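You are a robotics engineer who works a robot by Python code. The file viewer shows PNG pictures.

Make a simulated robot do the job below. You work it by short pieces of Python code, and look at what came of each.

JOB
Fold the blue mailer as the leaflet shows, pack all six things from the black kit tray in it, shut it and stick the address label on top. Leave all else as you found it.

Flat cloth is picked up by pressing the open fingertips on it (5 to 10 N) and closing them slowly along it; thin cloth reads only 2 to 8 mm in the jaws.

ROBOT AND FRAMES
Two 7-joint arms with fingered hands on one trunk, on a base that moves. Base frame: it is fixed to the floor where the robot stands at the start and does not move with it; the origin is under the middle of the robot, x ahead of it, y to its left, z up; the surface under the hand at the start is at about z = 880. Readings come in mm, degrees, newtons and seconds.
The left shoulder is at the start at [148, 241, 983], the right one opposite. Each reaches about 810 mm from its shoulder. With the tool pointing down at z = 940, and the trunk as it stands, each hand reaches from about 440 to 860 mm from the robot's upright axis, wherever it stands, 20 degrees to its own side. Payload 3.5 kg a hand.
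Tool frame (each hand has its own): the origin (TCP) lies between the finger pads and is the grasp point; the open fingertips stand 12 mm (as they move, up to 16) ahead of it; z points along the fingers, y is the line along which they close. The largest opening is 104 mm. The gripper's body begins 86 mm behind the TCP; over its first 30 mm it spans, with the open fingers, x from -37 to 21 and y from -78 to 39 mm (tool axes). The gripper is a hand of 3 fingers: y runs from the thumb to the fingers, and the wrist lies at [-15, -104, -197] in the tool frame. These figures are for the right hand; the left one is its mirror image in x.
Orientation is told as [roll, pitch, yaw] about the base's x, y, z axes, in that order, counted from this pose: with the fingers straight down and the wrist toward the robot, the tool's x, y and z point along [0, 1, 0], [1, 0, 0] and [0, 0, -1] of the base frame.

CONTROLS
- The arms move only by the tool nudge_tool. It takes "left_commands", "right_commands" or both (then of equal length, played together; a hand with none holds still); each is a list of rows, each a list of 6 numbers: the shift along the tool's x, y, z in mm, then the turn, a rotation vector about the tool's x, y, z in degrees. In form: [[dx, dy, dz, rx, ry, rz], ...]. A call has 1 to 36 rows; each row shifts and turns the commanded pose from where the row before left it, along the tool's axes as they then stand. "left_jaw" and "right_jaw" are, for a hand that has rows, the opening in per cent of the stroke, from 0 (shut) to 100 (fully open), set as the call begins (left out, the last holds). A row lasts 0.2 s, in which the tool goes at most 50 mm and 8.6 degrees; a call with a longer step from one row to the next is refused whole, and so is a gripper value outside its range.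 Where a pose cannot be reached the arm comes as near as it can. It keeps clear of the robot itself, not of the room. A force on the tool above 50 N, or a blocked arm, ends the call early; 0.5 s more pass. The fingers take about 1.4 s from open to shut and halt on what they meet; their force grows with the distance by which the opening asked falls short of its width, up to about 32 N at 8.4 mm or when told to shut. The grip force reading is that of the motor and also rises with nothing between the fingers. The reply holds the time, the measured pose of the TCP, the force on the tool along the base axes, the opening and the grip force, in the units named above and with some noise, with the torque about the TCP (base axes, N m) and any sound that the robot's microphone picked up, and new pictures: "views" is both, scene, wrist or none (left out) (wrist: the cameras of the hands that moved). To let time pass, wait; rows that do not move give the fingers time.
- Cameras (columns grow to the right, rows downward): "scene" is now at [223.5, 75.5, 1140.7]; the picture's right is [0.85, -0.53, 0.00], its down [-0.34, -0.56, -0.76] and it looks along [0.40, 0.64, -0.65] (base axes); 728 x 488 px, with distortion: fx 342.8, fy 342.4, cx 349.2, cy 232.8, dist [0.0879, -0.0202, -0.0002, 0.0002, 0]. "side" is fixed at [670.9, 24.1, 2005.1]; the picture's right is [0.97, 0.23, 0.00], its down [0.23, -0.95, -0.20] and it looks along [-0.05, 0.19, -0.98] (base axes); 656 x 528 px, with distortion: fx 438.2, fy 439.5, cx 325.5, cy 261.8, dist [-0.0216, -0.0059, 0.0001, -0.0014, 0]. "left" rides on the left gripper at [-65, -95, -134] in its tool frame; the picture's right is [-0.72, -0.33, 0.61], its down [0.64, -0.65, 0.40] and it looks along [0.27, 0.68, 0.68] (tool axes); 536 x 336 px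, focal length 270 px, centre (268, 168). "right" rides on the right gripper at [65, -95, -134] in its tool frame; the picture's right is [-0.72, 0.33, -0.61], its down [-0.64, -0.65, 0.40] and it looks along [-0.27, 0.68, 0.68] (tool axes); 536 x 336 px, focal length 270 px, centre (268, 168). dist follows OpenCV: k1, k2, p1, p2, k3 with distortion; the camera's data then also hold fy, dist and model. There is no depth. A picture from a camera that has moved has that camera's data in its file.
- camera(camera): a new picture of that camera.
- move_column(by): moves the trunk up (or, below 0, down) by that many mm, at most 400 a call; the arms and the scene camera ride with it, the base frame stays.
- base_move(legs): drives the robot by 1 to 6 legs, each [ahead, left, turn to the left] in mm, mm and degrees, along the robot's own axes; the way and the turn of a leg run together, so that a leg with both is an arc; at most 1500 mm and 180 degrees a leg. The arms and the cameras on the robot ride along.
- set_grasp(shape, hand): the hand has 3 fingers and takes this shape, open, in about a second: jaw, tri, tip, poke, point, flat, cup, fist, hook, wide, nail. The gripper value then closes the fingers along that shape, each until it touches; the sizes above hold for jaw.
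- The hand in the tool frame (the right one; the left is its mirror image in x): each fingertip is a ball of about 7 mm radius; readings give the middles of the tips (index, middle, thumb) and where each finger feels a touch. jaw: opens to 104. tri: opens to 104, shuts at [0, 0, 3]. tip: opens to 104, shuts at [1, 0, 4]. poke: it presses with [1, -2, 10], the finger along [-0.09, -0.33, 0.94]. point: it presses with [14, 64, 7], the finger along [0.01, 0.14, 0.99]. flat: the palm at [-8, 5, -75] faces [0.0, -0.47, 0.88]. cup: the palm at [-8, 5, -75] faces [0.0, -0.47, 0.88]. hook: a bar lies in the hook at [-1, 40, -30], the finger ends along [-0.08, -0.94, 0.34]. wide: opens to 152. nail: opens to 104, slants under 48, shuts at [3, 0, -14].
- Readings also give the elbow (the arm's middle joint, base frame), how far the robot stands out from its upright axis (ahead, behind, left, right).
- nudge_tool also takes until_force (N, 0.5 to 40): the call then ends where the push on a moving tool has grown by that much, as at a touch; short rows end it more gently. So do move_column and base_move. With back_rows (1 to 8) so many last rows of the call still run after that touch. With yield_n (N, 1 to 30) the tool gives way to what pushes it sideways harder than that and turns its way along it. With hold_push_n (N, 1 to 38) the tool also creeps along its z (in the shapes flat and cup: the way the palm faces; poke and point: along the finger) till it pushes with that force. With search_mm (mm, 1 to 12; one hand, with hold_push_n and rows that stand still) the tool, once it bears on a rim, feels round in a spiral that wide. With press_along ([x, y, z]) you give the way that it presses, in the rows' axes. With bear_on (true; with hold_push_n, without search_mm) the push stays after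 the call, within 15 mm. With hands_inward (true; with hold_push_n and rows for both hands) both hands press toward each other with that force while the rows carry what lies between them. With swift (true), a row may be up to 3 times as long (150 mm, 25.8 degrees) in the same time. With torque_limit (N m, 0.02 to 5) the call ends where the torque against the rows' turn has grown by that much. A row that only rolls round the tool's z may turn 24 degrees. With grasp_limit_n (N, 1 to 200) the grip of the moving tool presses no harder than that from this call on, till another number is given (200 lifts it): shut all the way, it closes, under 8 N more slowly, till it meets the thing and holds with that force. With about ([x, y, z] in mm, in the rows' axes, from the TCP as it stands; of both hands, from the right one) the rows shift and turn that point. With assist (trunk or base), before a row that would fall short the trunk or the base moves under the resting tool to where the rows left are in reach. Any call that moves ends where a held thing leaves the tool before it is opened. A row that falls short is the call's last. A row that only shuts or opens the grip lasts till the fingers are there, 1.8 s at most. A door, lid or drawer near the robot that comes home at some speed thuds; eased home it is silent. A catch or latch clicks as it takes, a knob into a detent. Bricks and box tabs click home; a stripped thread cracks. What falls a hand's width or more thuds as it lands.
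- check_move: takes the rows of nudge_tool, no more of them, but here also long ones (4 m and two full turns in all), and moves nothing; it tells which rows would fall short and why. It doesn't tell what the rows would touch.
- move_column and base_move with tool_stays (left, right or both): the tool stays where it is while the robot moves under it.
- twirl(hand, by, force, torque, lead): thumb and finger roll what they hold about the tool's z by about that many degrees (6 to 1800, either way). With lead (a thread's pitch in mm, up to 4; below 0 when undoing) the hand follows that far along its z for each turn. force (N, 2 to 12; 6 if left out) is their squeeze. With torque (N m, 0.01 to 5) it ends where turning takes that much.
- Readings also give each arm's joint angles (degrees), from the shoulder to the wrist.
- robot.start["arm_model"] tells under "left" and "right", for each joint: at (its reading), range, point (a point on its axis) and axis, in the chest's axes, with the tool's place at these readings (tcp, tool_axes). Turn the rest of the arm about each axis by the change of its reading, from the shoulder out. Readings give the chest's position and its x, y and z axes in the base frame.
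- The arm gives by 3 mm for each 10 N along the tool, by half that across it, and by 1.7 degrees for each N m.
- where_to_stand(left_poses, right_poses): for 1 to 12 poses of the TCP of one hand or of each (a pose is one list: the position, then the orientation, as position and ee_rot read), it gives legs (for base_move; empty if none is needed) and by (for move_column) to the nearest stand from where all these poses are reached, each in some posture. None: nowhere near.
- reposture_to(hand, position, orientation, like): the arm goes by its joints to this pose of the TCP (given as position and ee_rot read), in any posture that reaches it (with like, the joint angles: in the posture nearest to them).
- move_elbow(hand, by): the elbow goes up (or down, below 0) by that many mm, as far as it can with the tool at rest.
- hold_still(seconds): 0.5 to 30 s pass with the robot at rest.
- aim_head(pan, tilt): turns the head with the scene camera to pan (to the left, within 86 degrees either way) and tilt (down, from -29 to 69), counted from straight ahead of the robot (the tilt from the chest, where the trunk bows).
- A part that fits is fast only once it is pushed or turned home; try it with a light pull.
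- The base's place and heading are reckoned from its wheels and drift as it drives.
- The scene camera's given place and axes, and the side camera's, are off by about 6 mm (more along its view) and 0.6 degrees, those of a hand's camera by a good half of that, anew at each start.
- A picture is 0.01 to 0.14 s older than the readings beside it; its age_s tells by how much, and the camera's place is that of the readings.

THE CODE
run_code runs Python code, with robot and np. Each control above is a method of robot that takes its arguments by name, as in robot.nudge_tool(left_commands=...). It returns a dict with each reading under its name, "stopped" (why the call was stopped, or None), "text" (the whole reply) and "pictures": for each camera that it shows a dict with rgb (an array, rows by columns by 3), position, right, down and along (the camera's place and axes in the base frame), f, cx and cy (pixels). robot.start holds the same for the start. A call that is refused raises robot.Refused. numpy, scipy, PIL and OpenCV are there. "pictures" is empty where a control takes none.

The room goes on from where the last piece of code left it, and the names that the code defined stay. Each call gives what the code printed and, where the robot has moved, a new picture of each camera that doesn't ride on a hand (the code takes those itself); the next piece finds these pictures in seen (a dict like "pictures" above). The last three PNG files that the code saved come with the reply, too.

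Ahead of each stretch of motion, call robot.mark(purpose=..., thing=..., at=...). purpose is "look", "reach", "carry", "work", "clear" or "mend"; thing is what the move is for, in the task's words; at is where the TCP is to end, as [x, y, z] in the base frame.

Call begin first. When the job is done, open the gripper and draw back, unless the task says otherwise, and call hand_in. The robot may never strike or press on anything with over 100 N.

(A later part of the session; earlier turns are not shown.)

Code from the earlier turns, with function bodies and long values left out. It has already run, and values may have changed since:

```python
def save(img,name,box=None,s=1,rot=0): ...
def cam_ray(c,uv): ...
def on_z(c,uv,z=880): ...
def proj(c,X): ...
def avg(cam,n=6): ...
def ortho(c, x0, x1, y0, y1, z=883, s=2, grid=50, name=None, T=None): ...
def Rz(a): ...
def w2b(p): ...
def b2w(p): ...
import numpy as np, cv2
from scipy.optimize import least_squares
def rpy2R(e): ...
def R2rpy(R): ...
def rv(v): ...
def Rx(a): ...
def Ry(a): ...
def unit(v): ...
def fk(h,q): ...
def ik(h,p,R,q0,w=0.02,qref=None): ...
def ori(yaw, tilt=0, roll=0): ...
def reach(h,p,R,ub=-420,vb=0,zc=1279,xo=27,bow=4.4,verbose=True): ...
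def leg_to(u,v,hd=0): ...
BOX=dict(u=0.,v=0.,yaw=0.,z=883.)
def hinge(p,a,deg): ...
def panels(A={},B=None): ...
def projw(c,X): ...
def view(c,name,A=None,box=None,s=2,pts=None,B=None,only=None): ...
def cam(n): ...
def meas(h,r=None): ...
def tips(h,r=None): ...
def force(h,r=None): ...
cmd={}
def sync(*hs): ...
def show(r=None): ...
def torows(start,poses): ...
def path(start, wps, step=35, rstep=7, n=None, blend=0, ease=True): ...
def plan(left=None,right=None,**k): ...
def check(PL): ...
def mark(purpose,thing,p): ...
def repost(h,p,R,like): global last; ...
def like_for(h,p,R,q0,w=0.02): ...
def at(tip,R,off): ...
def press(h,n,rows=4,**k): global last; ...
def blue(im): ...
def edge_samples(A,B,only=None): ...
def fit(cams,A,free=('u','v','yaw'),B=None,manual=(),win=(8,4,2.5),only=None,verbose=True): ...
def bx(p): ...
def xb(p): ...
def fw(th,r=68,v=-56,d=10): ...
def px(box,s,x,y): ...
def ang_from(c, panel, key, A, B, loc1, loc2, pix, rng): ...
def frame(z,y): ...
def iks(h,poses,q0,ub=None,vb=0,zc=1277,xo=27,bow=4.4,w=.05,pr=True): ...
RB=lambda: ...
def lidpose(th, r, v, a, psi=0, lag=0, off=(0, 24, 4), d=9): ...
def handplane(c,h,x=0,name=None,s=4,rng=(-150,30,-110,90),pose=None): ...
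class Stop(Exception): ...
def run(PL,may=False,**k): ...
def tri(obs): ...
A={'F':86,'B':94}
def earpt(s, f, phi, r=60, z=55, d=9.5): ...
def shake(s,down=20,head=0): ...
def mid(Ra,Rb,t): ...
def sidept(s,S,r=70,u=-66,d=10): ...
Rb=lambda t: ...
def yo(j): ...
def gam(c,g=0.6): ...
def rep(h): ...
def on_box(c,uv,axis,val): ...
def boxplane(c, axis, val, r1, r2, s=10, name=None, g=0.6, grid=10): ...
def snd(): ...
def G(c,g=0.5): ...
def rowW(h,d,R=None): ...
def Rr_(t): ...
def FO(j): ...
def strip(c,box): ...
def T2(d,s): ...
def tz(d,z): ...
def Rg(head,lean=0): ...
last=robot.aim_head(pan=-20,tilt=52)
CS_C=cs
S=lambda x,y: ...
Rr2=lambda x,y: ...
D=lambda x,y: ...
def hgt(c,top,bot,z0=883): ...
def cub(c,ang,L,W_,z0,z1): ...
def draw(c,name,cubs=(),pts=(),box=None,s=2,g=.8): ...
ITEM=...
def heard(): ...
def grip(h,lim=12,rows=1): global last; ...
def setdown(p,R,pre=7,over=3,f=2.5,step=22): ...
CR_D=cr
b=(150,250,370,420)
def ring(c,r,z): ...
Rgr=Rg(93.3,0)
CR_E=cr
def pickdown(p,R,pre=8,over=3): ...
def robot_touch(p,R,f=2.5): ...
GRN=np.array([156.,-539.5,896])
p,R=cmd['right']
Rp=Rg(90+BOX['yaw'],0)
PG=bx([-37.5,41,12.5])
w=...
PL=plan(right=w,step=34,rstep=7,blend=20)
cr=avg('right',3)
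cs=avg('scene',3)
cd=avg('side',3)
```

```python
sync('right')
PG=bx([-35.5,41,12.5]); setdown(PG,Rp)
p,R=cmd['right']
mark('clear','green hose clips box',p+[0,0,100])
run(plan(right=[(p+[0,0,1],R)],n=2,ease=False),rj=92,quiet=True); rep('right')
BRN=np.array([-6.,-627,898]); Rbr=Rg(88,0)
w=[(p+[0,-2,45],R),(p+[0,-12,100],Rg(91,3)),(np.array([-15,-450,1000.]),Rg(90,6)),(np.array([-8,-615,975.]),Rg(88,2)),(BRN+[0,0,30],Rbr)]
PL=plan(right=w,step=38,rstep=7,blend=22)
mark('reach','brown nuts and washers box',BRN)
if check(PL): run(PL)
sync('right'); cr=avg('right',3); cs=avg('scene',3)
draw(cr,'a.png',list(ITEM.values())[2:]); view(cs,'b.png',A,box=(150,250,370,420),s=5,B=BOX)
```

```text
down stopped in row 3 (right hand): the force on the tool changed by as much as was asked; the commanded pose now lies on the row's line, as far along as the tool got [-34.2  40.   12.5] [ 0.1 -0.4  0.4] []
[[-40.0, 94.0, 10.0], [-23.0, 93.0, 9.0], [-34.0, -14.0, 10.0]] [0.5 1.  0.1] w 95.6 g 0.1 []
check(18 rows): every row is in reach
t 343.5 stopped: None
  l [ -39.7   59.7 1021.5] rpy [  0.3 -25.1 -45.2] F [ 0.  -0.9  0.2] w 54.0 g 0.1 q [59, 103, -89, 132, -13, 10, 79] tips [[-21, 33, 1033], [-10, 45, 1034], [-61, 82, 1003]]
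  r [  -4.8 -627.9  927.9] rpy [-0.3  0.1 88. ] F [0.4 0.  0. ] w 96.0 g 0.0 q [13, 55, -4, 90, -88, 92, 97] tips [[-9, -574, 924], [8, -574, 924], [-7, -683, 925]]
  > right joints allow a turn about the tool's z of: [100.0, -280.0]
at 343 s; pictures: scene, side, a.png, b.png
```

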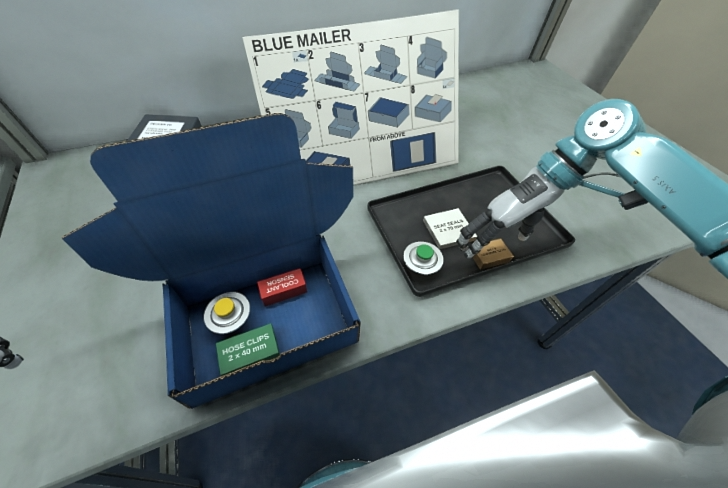

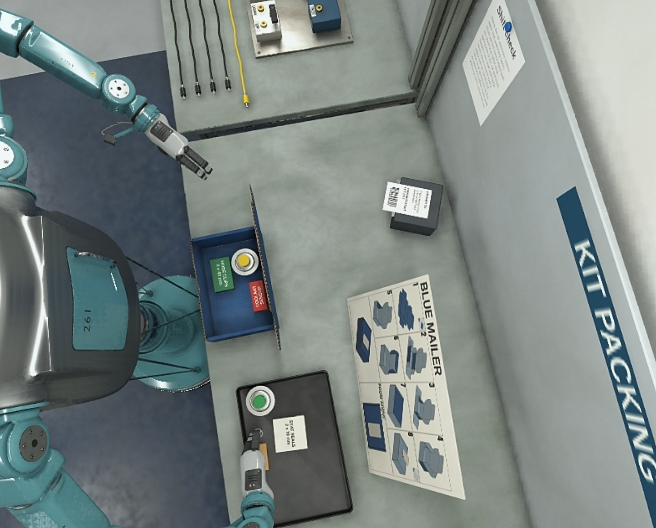

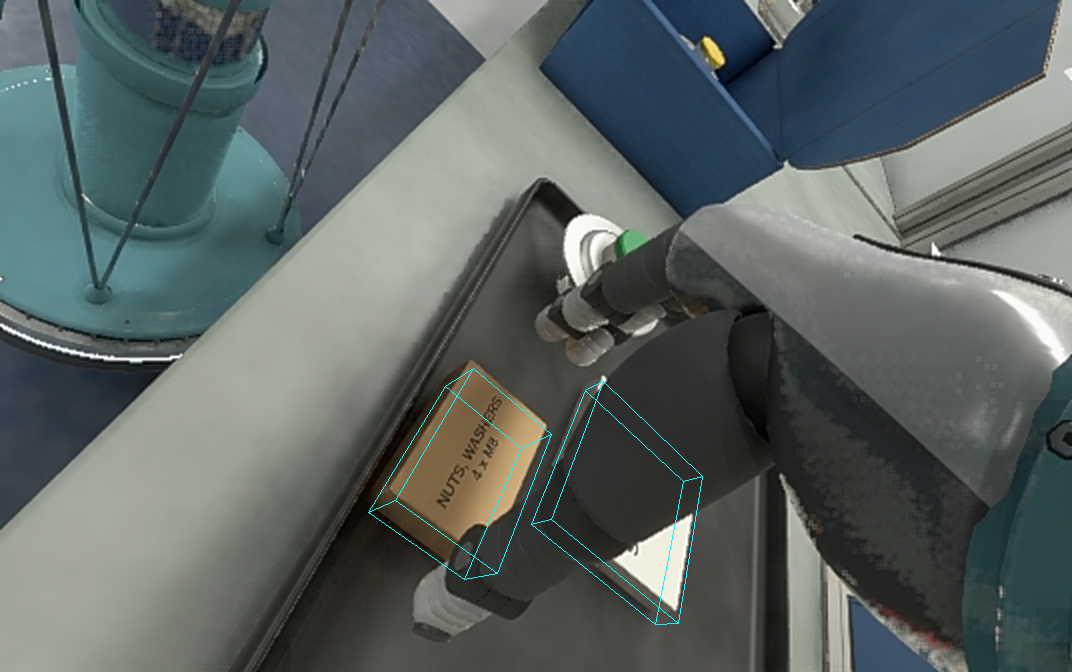

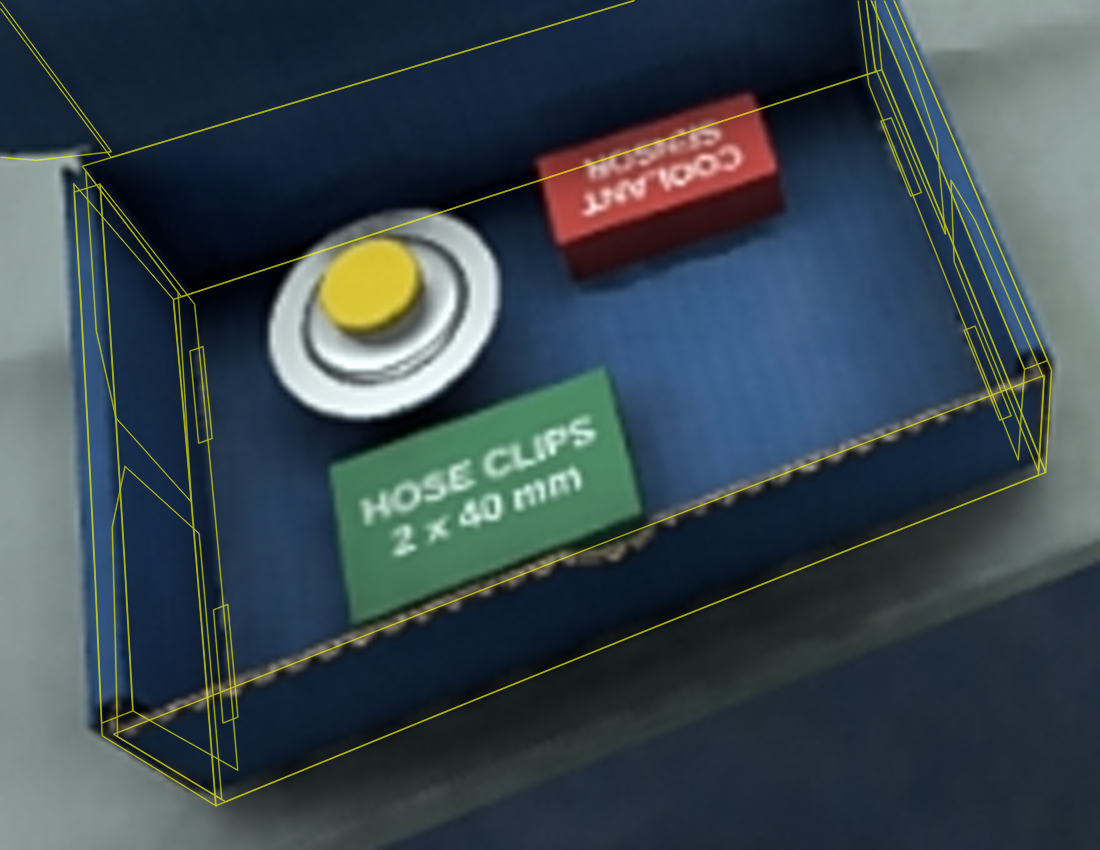

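```python
BRN=np.array([-7.,-626,898.5])
run(plan(right=[(BRN,Rbr)],step=11),rj=74,quiet=True); print(np.round(force('right'),1),last.get('right_touch'))
grip('right',12); 
PB=bx([-35.5,46,31.5])
w=[(BRN+[0,0,40],Rbr),(np.array([-12,-590,990.]),Rg(89,3)),(np.array([-20,-450,1000.]),Rg(91,5)),(bx([-34,10,116]),Rg(92,3)),(PB+[0,0,65],Rp),(PB+[0,0,7],Rp)]
PL=plan(right=w,step=34,rstep=7,blend=20)
mark('carry','brown nuts and washers box',PB)
assert 50<last['right_gripper_width']<66 and check(PL)
run(PL,quiet=True); sync('right')
robot_touch(PB-[0,0,4],Rp); print(np.round(xb(meas('right')[0]),1))
p,R=cmd['right']
mark('clear','brown nuts and washers box',p+[0,0,85])
run(plan(right=[(p+[0,0,1],R)],n=2,ease=False),rj=72,quiet=True); rep('right')
WHT=np.array([88.,-589.5,896]); Rw=Rg(86.4,0)
w=[(p+[0,-2,40],R),(p+[2,-14,85],Rg(91,3)),(np.array([5,-450,1000.]),Rg(89,6)),(np.array([78,-580,975.]),Rg(87,2)),(WHT+[0,0,30],Rw)]
PL=plan(right=w,step=38,rstep=7,blend=22)
mark('reach','white seat seals box',WHT)
if check(PL): run(PL,rj=88)
sync('right'); cr=avg('right',3); cs=avg('scene',3)
draw(cr,'a.png',[ITEM['white']]); view(cs,'b.png',A,box=(150,250,370,420),s=5,B=BOX)
```

```text
[ 0.6  0.3 -0.1] None
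grip [  -8.4 -625.9  899. ] [-0.8 -0.2  0.1] w 55.6 g 12.0 [[6.0, 30.2, 4.1], [-11.1, 29.2, 4.3], [-0.4, -30.8, 3.3]] []
check(20 rows): every row is in reach
touch True [ -38.  -168.8  915.8] [-0.2  0.6  0.7] [[6.3, 28.8, 3.4], [-9.2, 29.1, 3.8], [-0.2, -31.1, 2.7]]
[-34.2  46.7  32.3]
[[-42.0, 91.0, 30.0], [-26.0, 92.0, 30.0], [-36.0, 2.0, 30.0]] [0.  0.1 0. ] w 73.9 g 0.0 []
check(17 rows): every row is in reach
t 357.0 stopped: None
  l [ -39.7   59.6 1021.5] rpy [  0.3 -25.  -45.3] F [0.2 0.2 0.9] w 54.0 g 0.1 q [59, 103, -89, 132, -13, 10, 79] tips [[-21, 32, 1033], [-10, 45, 1034], [-61, 82, 1003]]
  r [  88.1 -587.9  926.1] rpy [-0.2  0.2 86.8] F [ 0.3  0.5 -0.1] w 91.0 g 0.1 q [38, 44, -20, 71, -96, 93, 98] tips [[85, -535, 921], [102, -536, 922], [85, -642, 923]]
  > right joints allow a turn about the tool's z of: [80.0, -290.0]
at 357 s; pictures: scene, side, a.png, b.png
```

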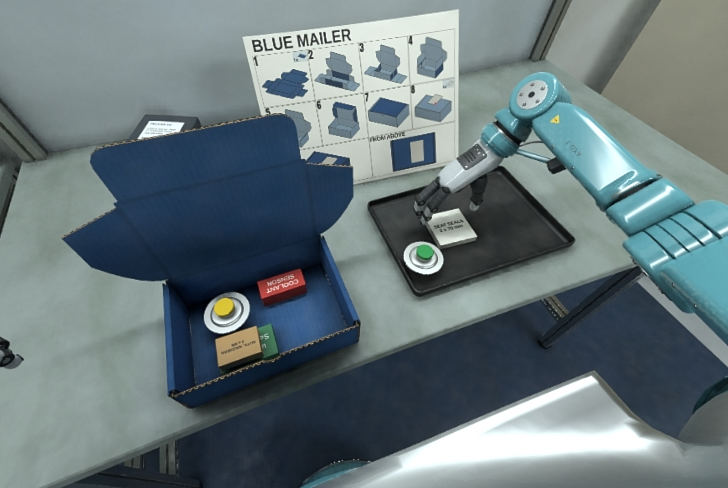

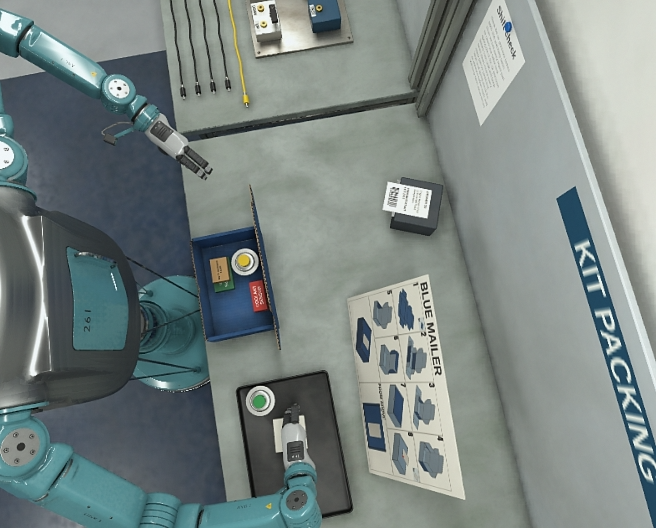

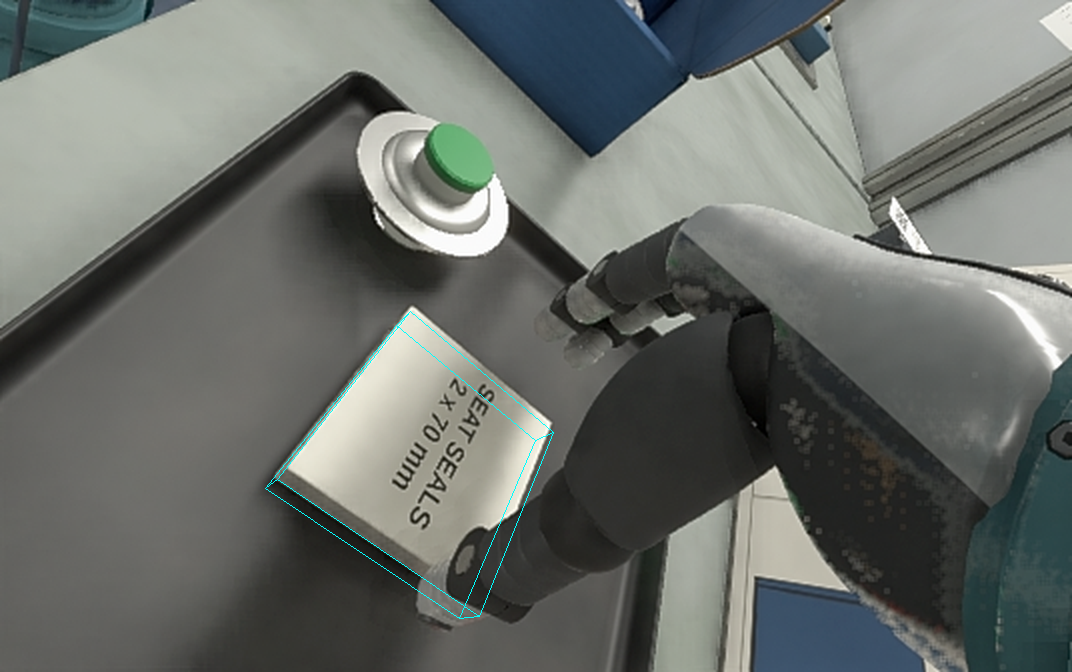

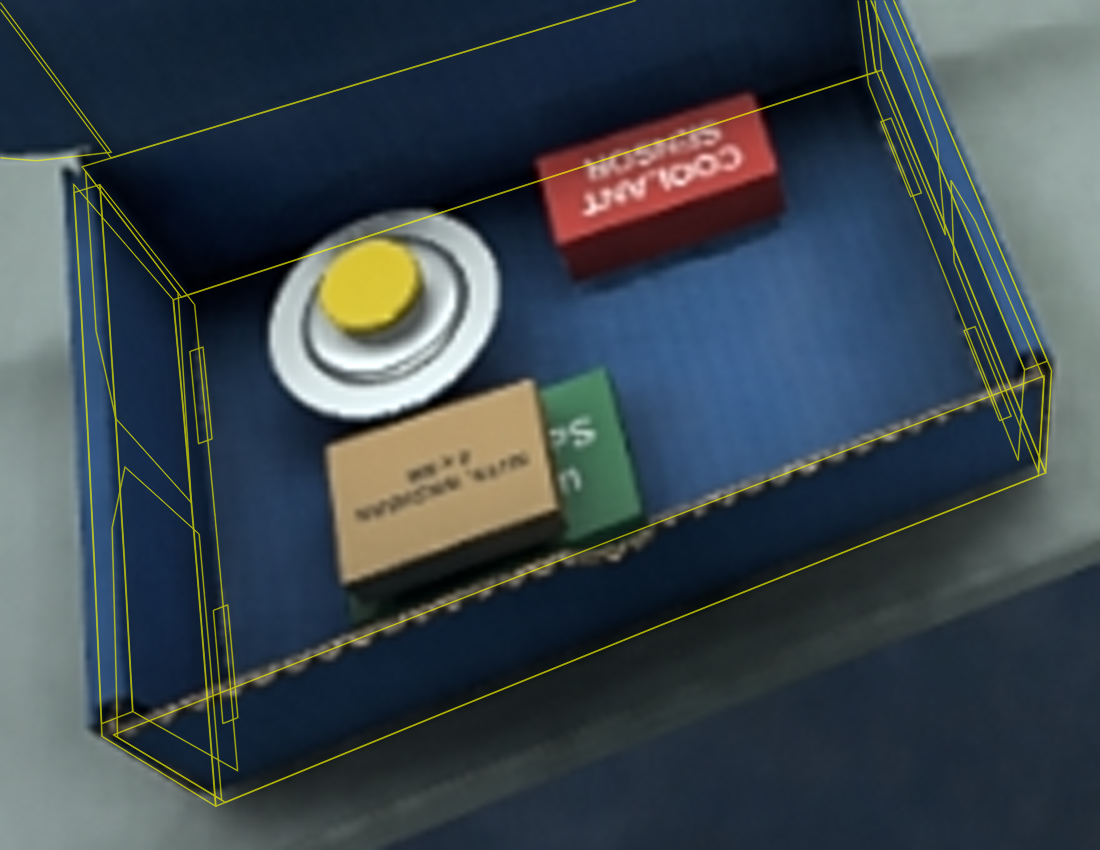

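```python
CR_F=cr
WHT=np.array([92.,-589,896])
pickdown(WHT,Rw)
p,R=cmd['right']
run(plan(right=[(p+[0,0,1.0],R)],n=1,ease=False),rj=0,quiet=True,grasp_limit_n=13)
grip('right',13)
sync('right'); p,R=cmd['right']
PW=bx([8,-47,12.5])
w=[(p+[0,0,40],R),(np.array([70,-570,985.]),Rg(88,3)),(np.array([10,-460,1000.]),Rg(90,6)),(bx([4,-75,116]),Rg(92,4)),(PW+[-2,0,88],Rp),(PW+[0,0,45],Rp)]
PL=plan(right=w,step=32,rstep=7,blend=18)
mark('carry','white seat seals box',PW)
assert 70<last['right_gripper_width']<85 and check(PL)
run(PL); sync('right')
cr=avg('right',3); cd=avg('side',3)
view(cr,'a.png',A,s=2,B=BOX); save(G(cd,.7),'b.png',box=(175,200,295,360),s=7)
```

```text
touch True [  93.7 -590.6  894.9] [-1.3 -0.4  0.3] [None, [-7.5, 55.6, 11.4], None]
grip [  93.1 -591.1  896.5] [-0.9 -0.7  0. ] w 70.1 g 13.1 [[5.9, 37.7, 4.1], [-11.4, 37.3, 3.8], [0.0, -37.7, 2.5]] []
check(17 rows): every row is in reach
t 365.4 stopped: None
  l [ -39.7   59.7 1021.5] rpy [  0.2 -25.1 -45.3] F [-0.3  0.6 -0.2] w 54.0 g 0.1 q [59, 103, -89, 132, -13, 10, 79] tips [[-21, 33, 1033], [-10, 45, 1034], [-61, 82, 1003]]
  r [   4.7 -259.4  941.7] rpy [-0.2 -0.2 91.6] F [0.4 0.1 0. ] w 70.0 g 13.6 q [37, 20, -42, 106, -118, 85, 143] tips [[-2, -217, 937], [15, -217, 938], [6, -303, 939]]
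  > right_touch: [[6.4, 38.5, 4.2], [-11.1, 37.7, 3.9], [0.4, -37.6, 2.6]]
  > right joints allow a turn about the tool's z of: [40.0, -350.0]
at 365 s; pictures: scene, side, a.png, b.png
```

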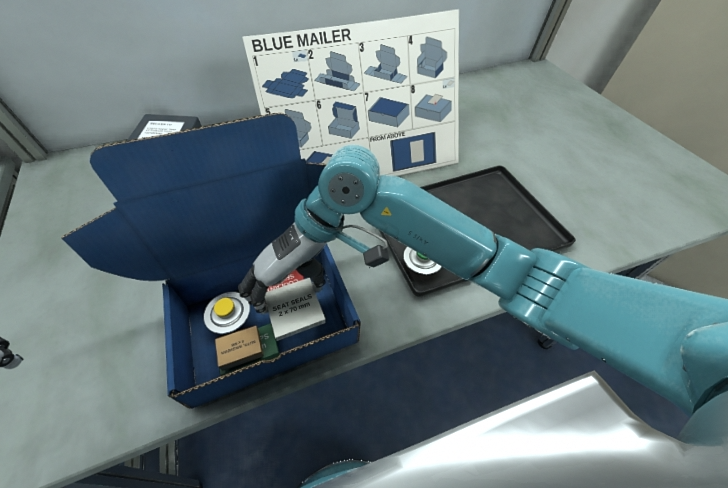

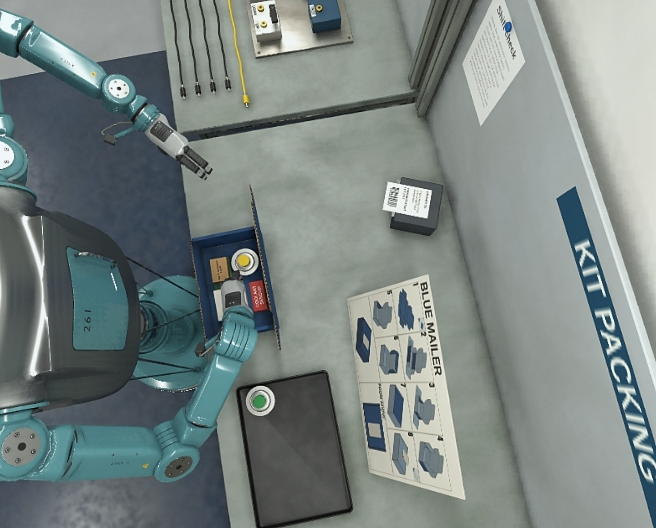

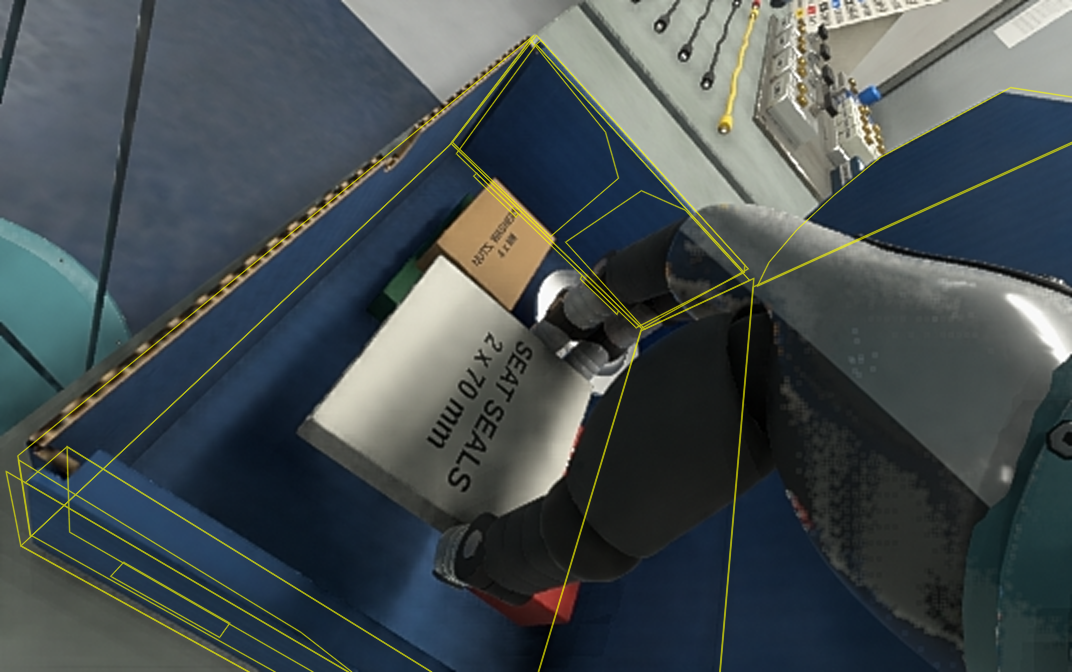

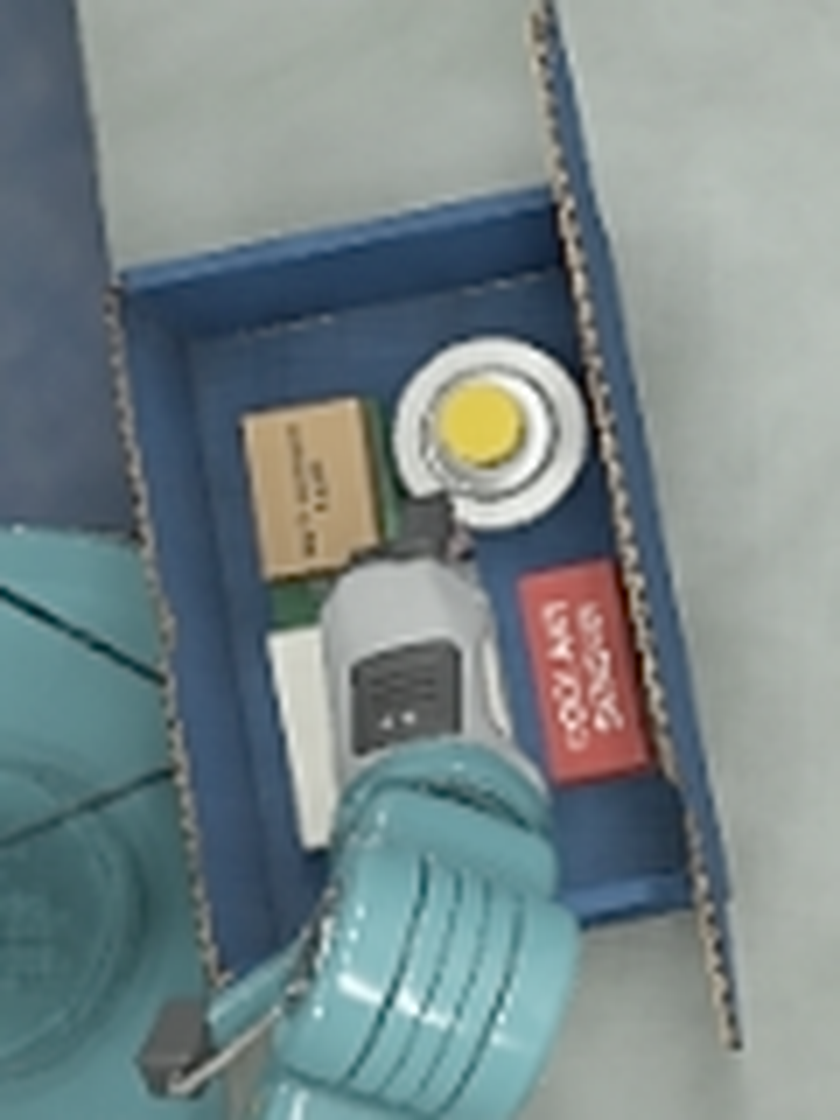

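```python
PW=bx([8,-47.5,12.5]); setdown(PW,Rp)
p,R=cmd['right']
mark('clear','white seat seals box',p+[0,0,100])
run(plan(right=[(p+[0,0,1],R)],n=2,ease=False),rj=82,quiet=True); rep('right')
P2=lambda x,y:px((0,0),2,x,y)
print('cap',np.round(tri([(CR_E,P2(263,69)),(CR_F,P2(462,156)),(CR_D,P2(342,35)),(CS_C,S(520,777))]),1))
# fit the flange as a level circle to rim points picked in three views
rim={0:(CR_E,[(124,70),(160,30),(352,150),(300,195),(230,189),(160,143),(133,105)]),1:(CR_F,[(357,152),(380,116),(508,215),(480,254),(420,241),(378,202)]),2:(CR_D,[(250,26),(280,5),(397,97),(365,125),(310,106),(265,62)])}
def res(x):
    o=[]
    for c,ps in rim.values():
        for q in ps:
            P=b2w(on_z(c,P2(*q),x[2])[0]); o.append(np.hypot(P[0]-x[0],P[1]-x[1])-x[3])
    return o
s_=least_squares(res,[20,-501,910,35]); print(np.round(s_.x,1),np.round(s_.fun,1))
for hd in (10,20,30):
    iks('right',[(np.array([19,-500,911.]),Rg(hd,0)),(np.array([19,-500,1010.]),Rg(hd+15,0))],[25,35,0,100,-130,90,150],ub=-380,vb=-235)
```

```text
down stopped in row 3 (right hand): the force on the tool changed by as much as was asked; the commanded pose now lies on the row's line, as far along as the tool got [  8.4 -49.   12. ] [ 1.  -0.9  0.5] []
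[[4.0, -0.0, 9.0], [22.0, 2.0, 9.0], [9.0, -100.0, 11.0]] [-0.5 -0.9  0.1] w 84.5 g 0.0 []
cap [  19.2 -500.9  929.2]
[  20.  -501.7  912.7   33.8] [-0.  -0.1  0.5 -0.3  1.  -0.1 -0.4  1.4  1.1 -1.2 -1.1 -0.6 -0.2  0.2
 -0.6  0.8  1.5 -0.1 -1.7]
[   0    8    8  128 -162   88  170] 1.8 elbow [-328 -522  976] wrist [ -81 -535 1108]
[  15   16   11  133 -144  109  168] 0.0 elbow [-253 -563  997] wrist [ -69 -558 1207]
[   0   19    5  125 -150   84  170] 0.1 elbow [-326 -576  990] wrist [ -74 -550 1108]
[  14   27    7  130 -131  101  168] 0.0 elbow [-259 -616 1018] wrist [ -58 -572 1207]
[   1   24    4  123 -141   83  163] 0.0 elbow [-319 -601 1000] wrist [ -64 -565 1108]
[  16   32    6  126 -122   99  161] 0.0 elbow [-255 -637 1031] wrist [ -44 -584 1207]
at 369 s; pictures: scene, side
```

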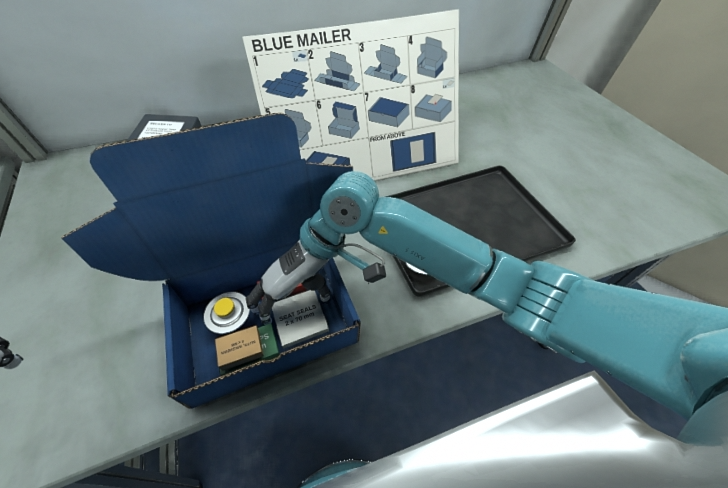

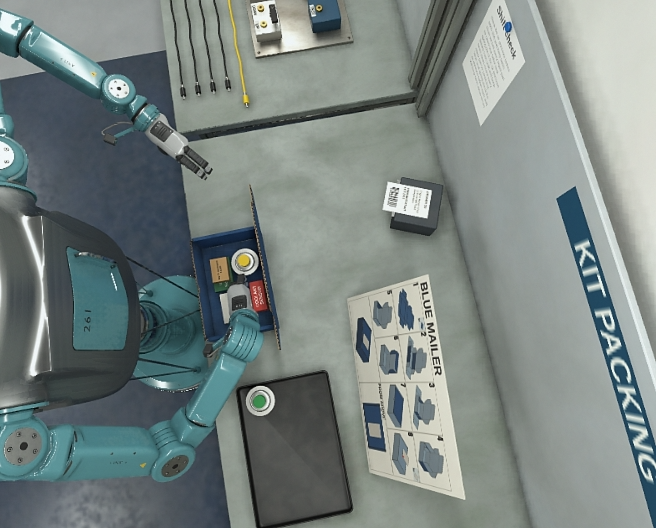

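```python
save(G(CR_E,.6),'a.png',box=(170,50,310,210),s=6); save(G(CR_D,.6),'b.png',box=(190,30,310,130),s=8)
# rim's top line along the left side, from two views: find the height at which both agree
for z in (892,896,900,904):
    print(z,[np.round(b2w(on_z(c,P2(*q),z)[0])[:2]).tolist() for c,q in ((CR_E,(400,178)),(CR_E,(500,283)),(CR_D,(450,100)),(CR_D,(540,148)),(CR_F,(560,247)))],[np.round(b2w(on_z(CS_C,S(*q),z)[0])[:2]).tolist() for q in ((160,610),(330,915))])
```

```text
892 [[61.0, -451.0], [125.0, -454.0], [96.0, -449.0], [168.0, -445.0], [87.0, -452.0]] [[115.0, -458.0], [20.0, -461.0]]
896 [[62.0, -455.0], [124.0, -458.0], [94.0, -455.0], [164.0, -451.0], [85.0, -457.0]] [[112.0, -457.0], [18.0, -459.0]]
900 [[63.0, -460.0], [124.0, -463.0], [92.0, -460.0], [160.0, -457.0], [83.0, -463.0]] [[109.0, -455.0], [16.0, -458.0]]
904 [[64.0, -464.0], [123.0, -467.0], [89.0, -466.0], [157.0, -463.0], [82.0, -468.0]] [[106.0, -454.0], [14.0, -456.0]]
at 369 s; pictures: a.png, b.png
```

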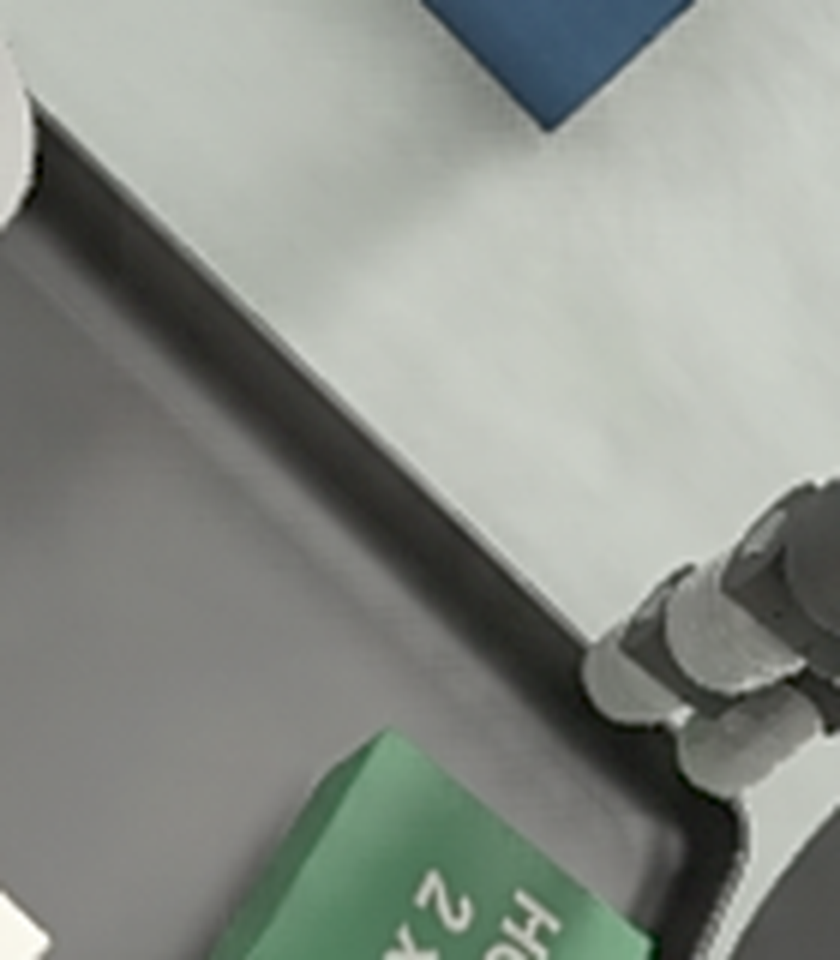

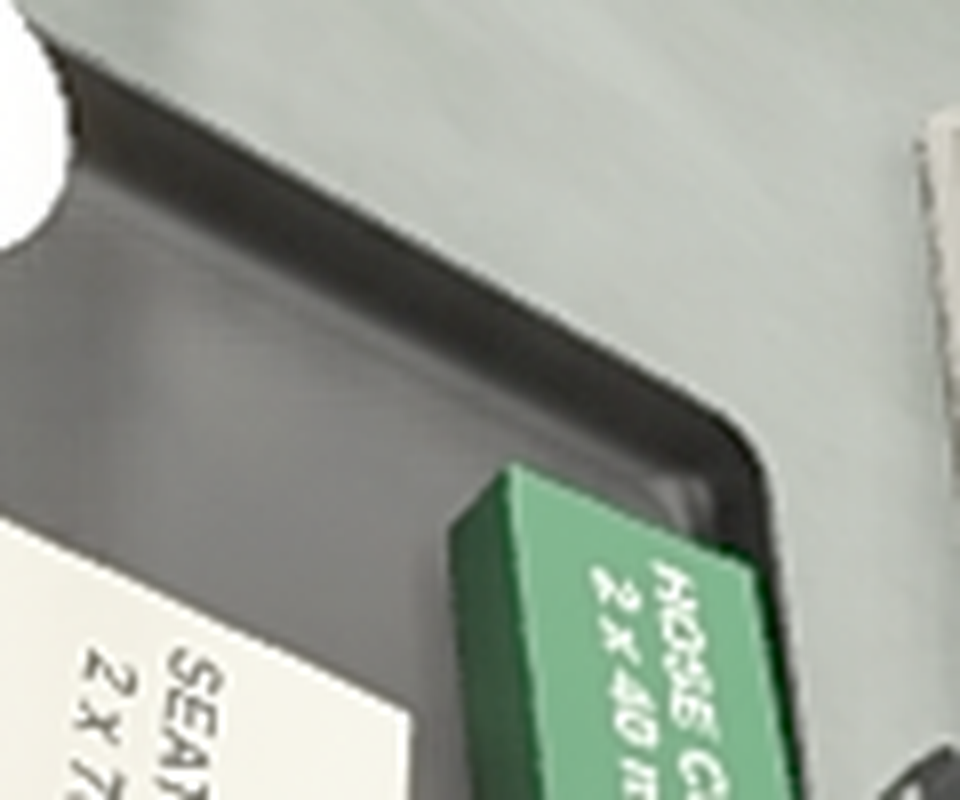

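```python
p,R=cmd['right']
Rt=Rg(85,0); GT=np.array([19.5,-501,911.])+Rt[:,0]*2.0
w=[(p+[0,0,45],R),(p+[-2,-10,102],Rg(91,3)),(np.array([10,-420,1000.]),Rg(88,4)),(GT+[0,0,62],Rt),(GT+[0,0,30],Rt)]
PL=plan(right=w,step=32,rstep=7,blend=18)
mark('reach','thermostat with the green cap',GT)
assert check(PL); run(PL,rj=82,quiet=True); sync('right')
run(plan(right=[(GT+[0,0,7],Rt)],step=12),quiet=True)
robot_touch(GT,Rt)
grip('right',14,rows=2)
cr=avg('right',3); save(G(cr,.8),'a.png',box=(140,130,380,336),s=4)
```

```text
check(14 rows): every row is in reach
touch False [  18.8 -500.3  910.2] [ 0.4  0.  -0.1] None
grip [  18.9 -500.6  910.6] [-0.2  0.1 -0.3] w 26.9 g 13.5 None []
at 377 s; pictures: scene, side, a.png
```

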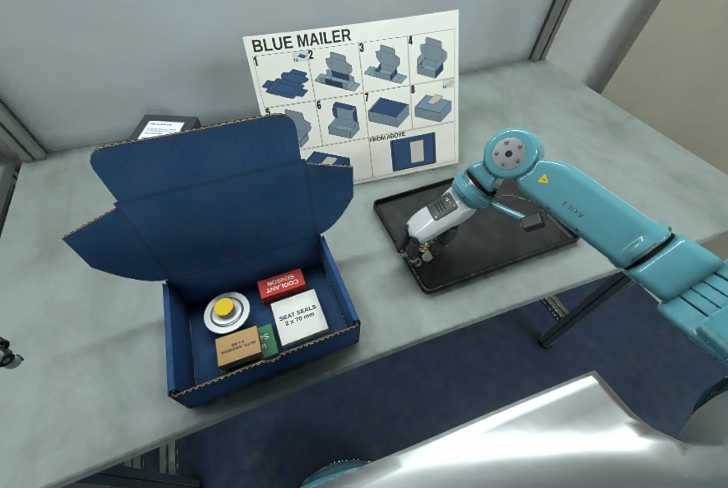

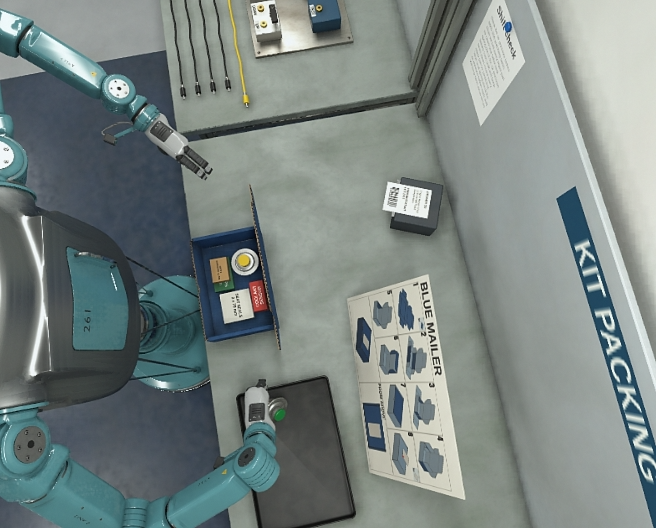

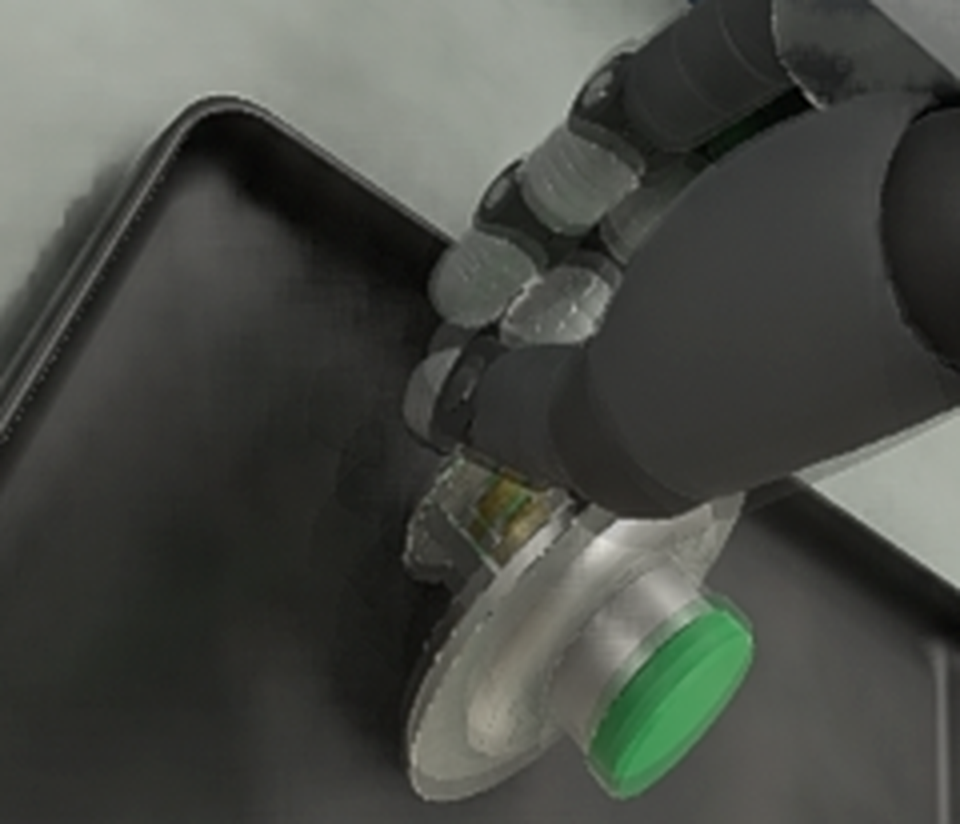

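```python
import time; time.sleep(1.5)
cr=avg('right',3); cs=avg('scene',4); cd=avg('side',6)
save(G(cr,.6),'a.png',box=(140,100,420,336),s=4); save(G(cd,.7),'b.png',box=(225,360,365,470),s=8); save(G(cs,.6),'c.png',box=(365,170,505,305),s=8)
r=robot.hold_still(seconds=0.5); last=r; rep('right')
```

```text
[[8.0, -282.0, 24.0], [24.0, -282.0, 24.0], [13.0, -291.0, 24.0]] [0.7 0.1 0.4] w 0.0 g 13.6 []
at 378 s; pictures: scene, side, a.png, b.png, c.png
```

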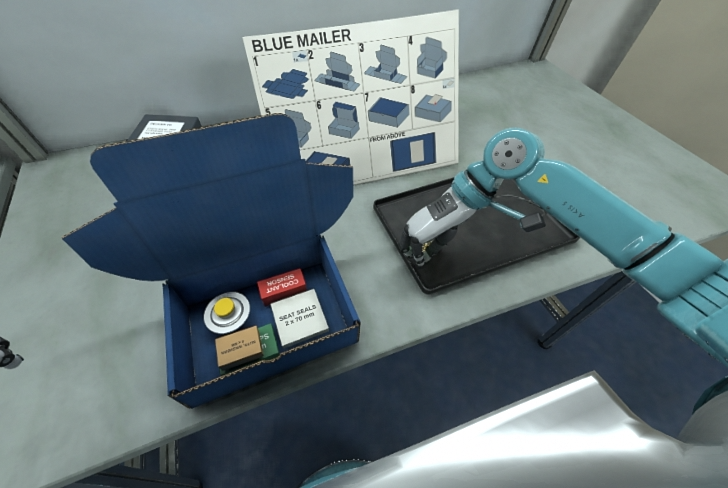

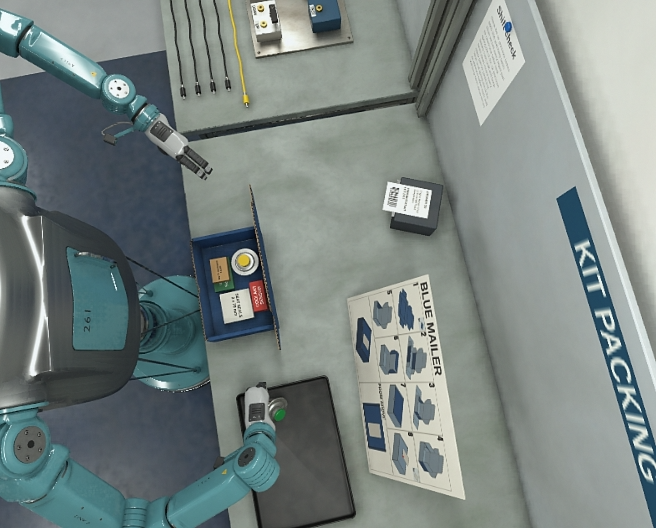

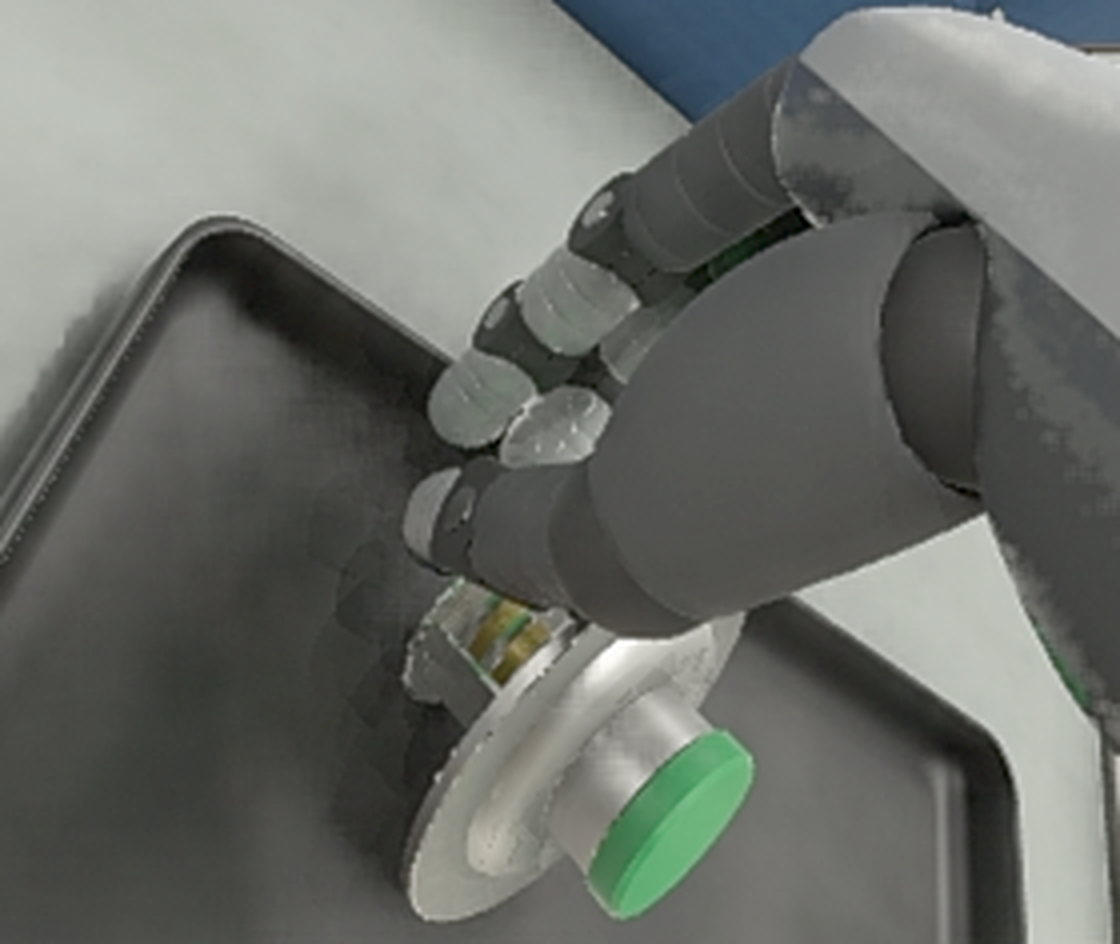

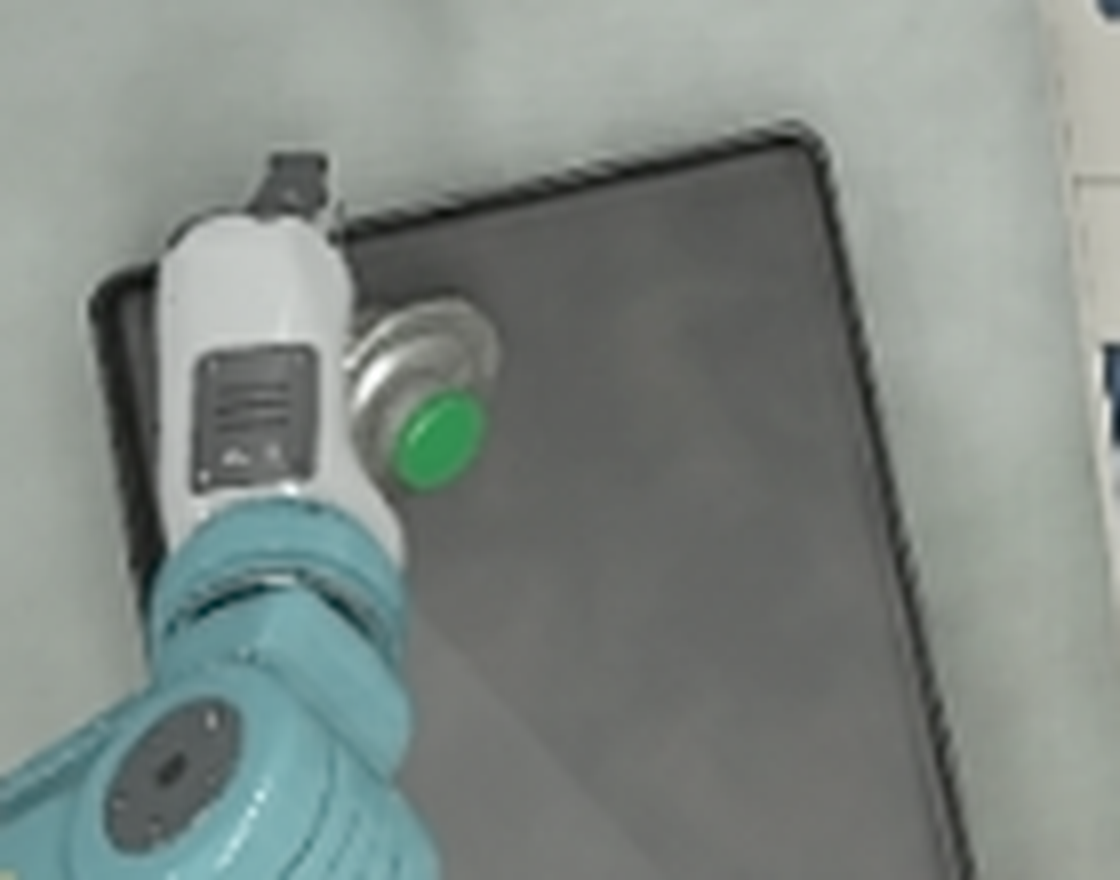

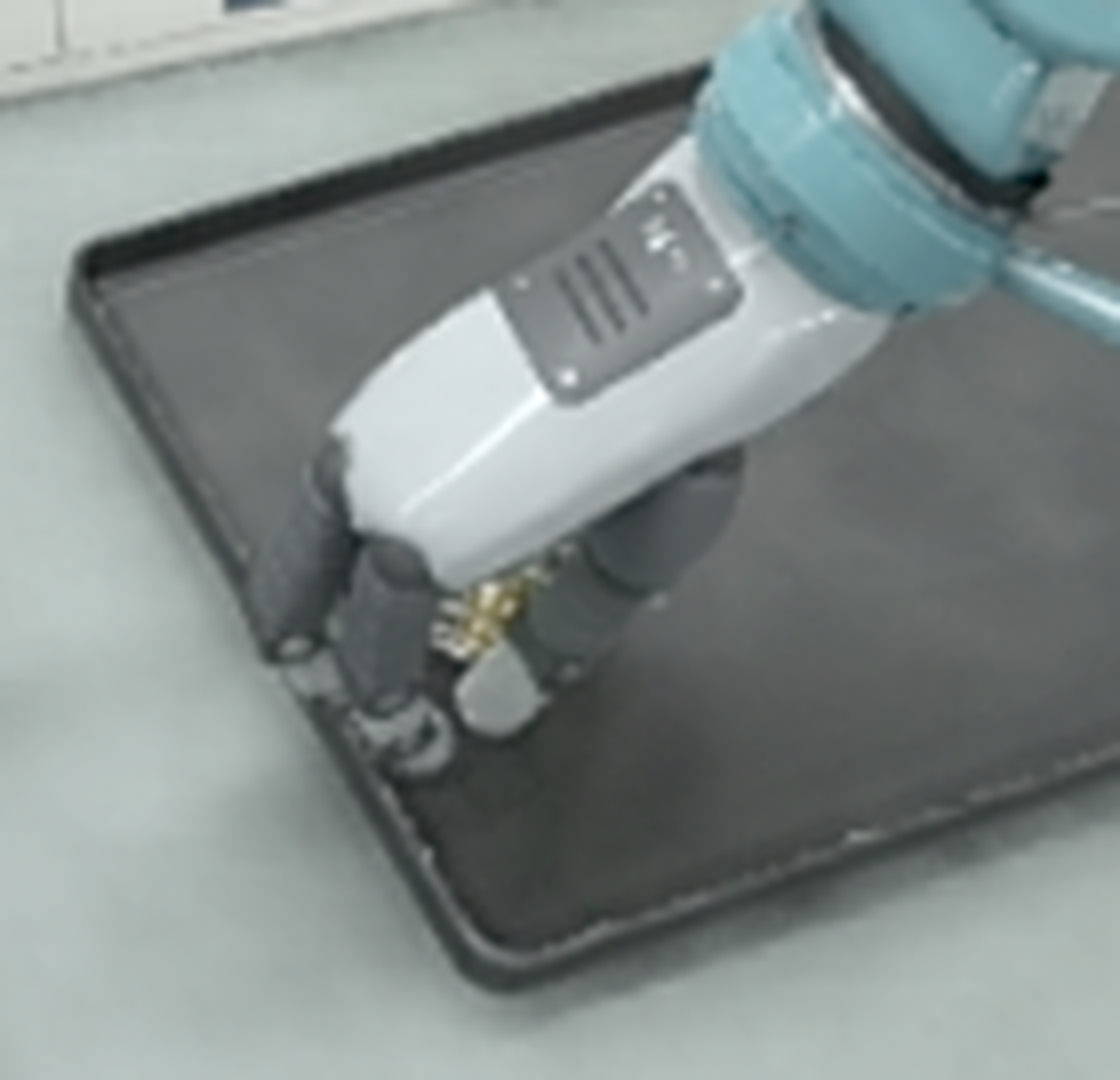

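```python
cr=avg('right',4); cd=avg('side',8); CR_G=cr
bH=(220,220,350,336); bO=(255,385,300,430)
save(G(cr,.6),'a.png',box=bH,s=9); save(G(cd,.7),'b.png',box=bO,s=22)
```

```text
at 378 s; pictures: a.png, b.png
```

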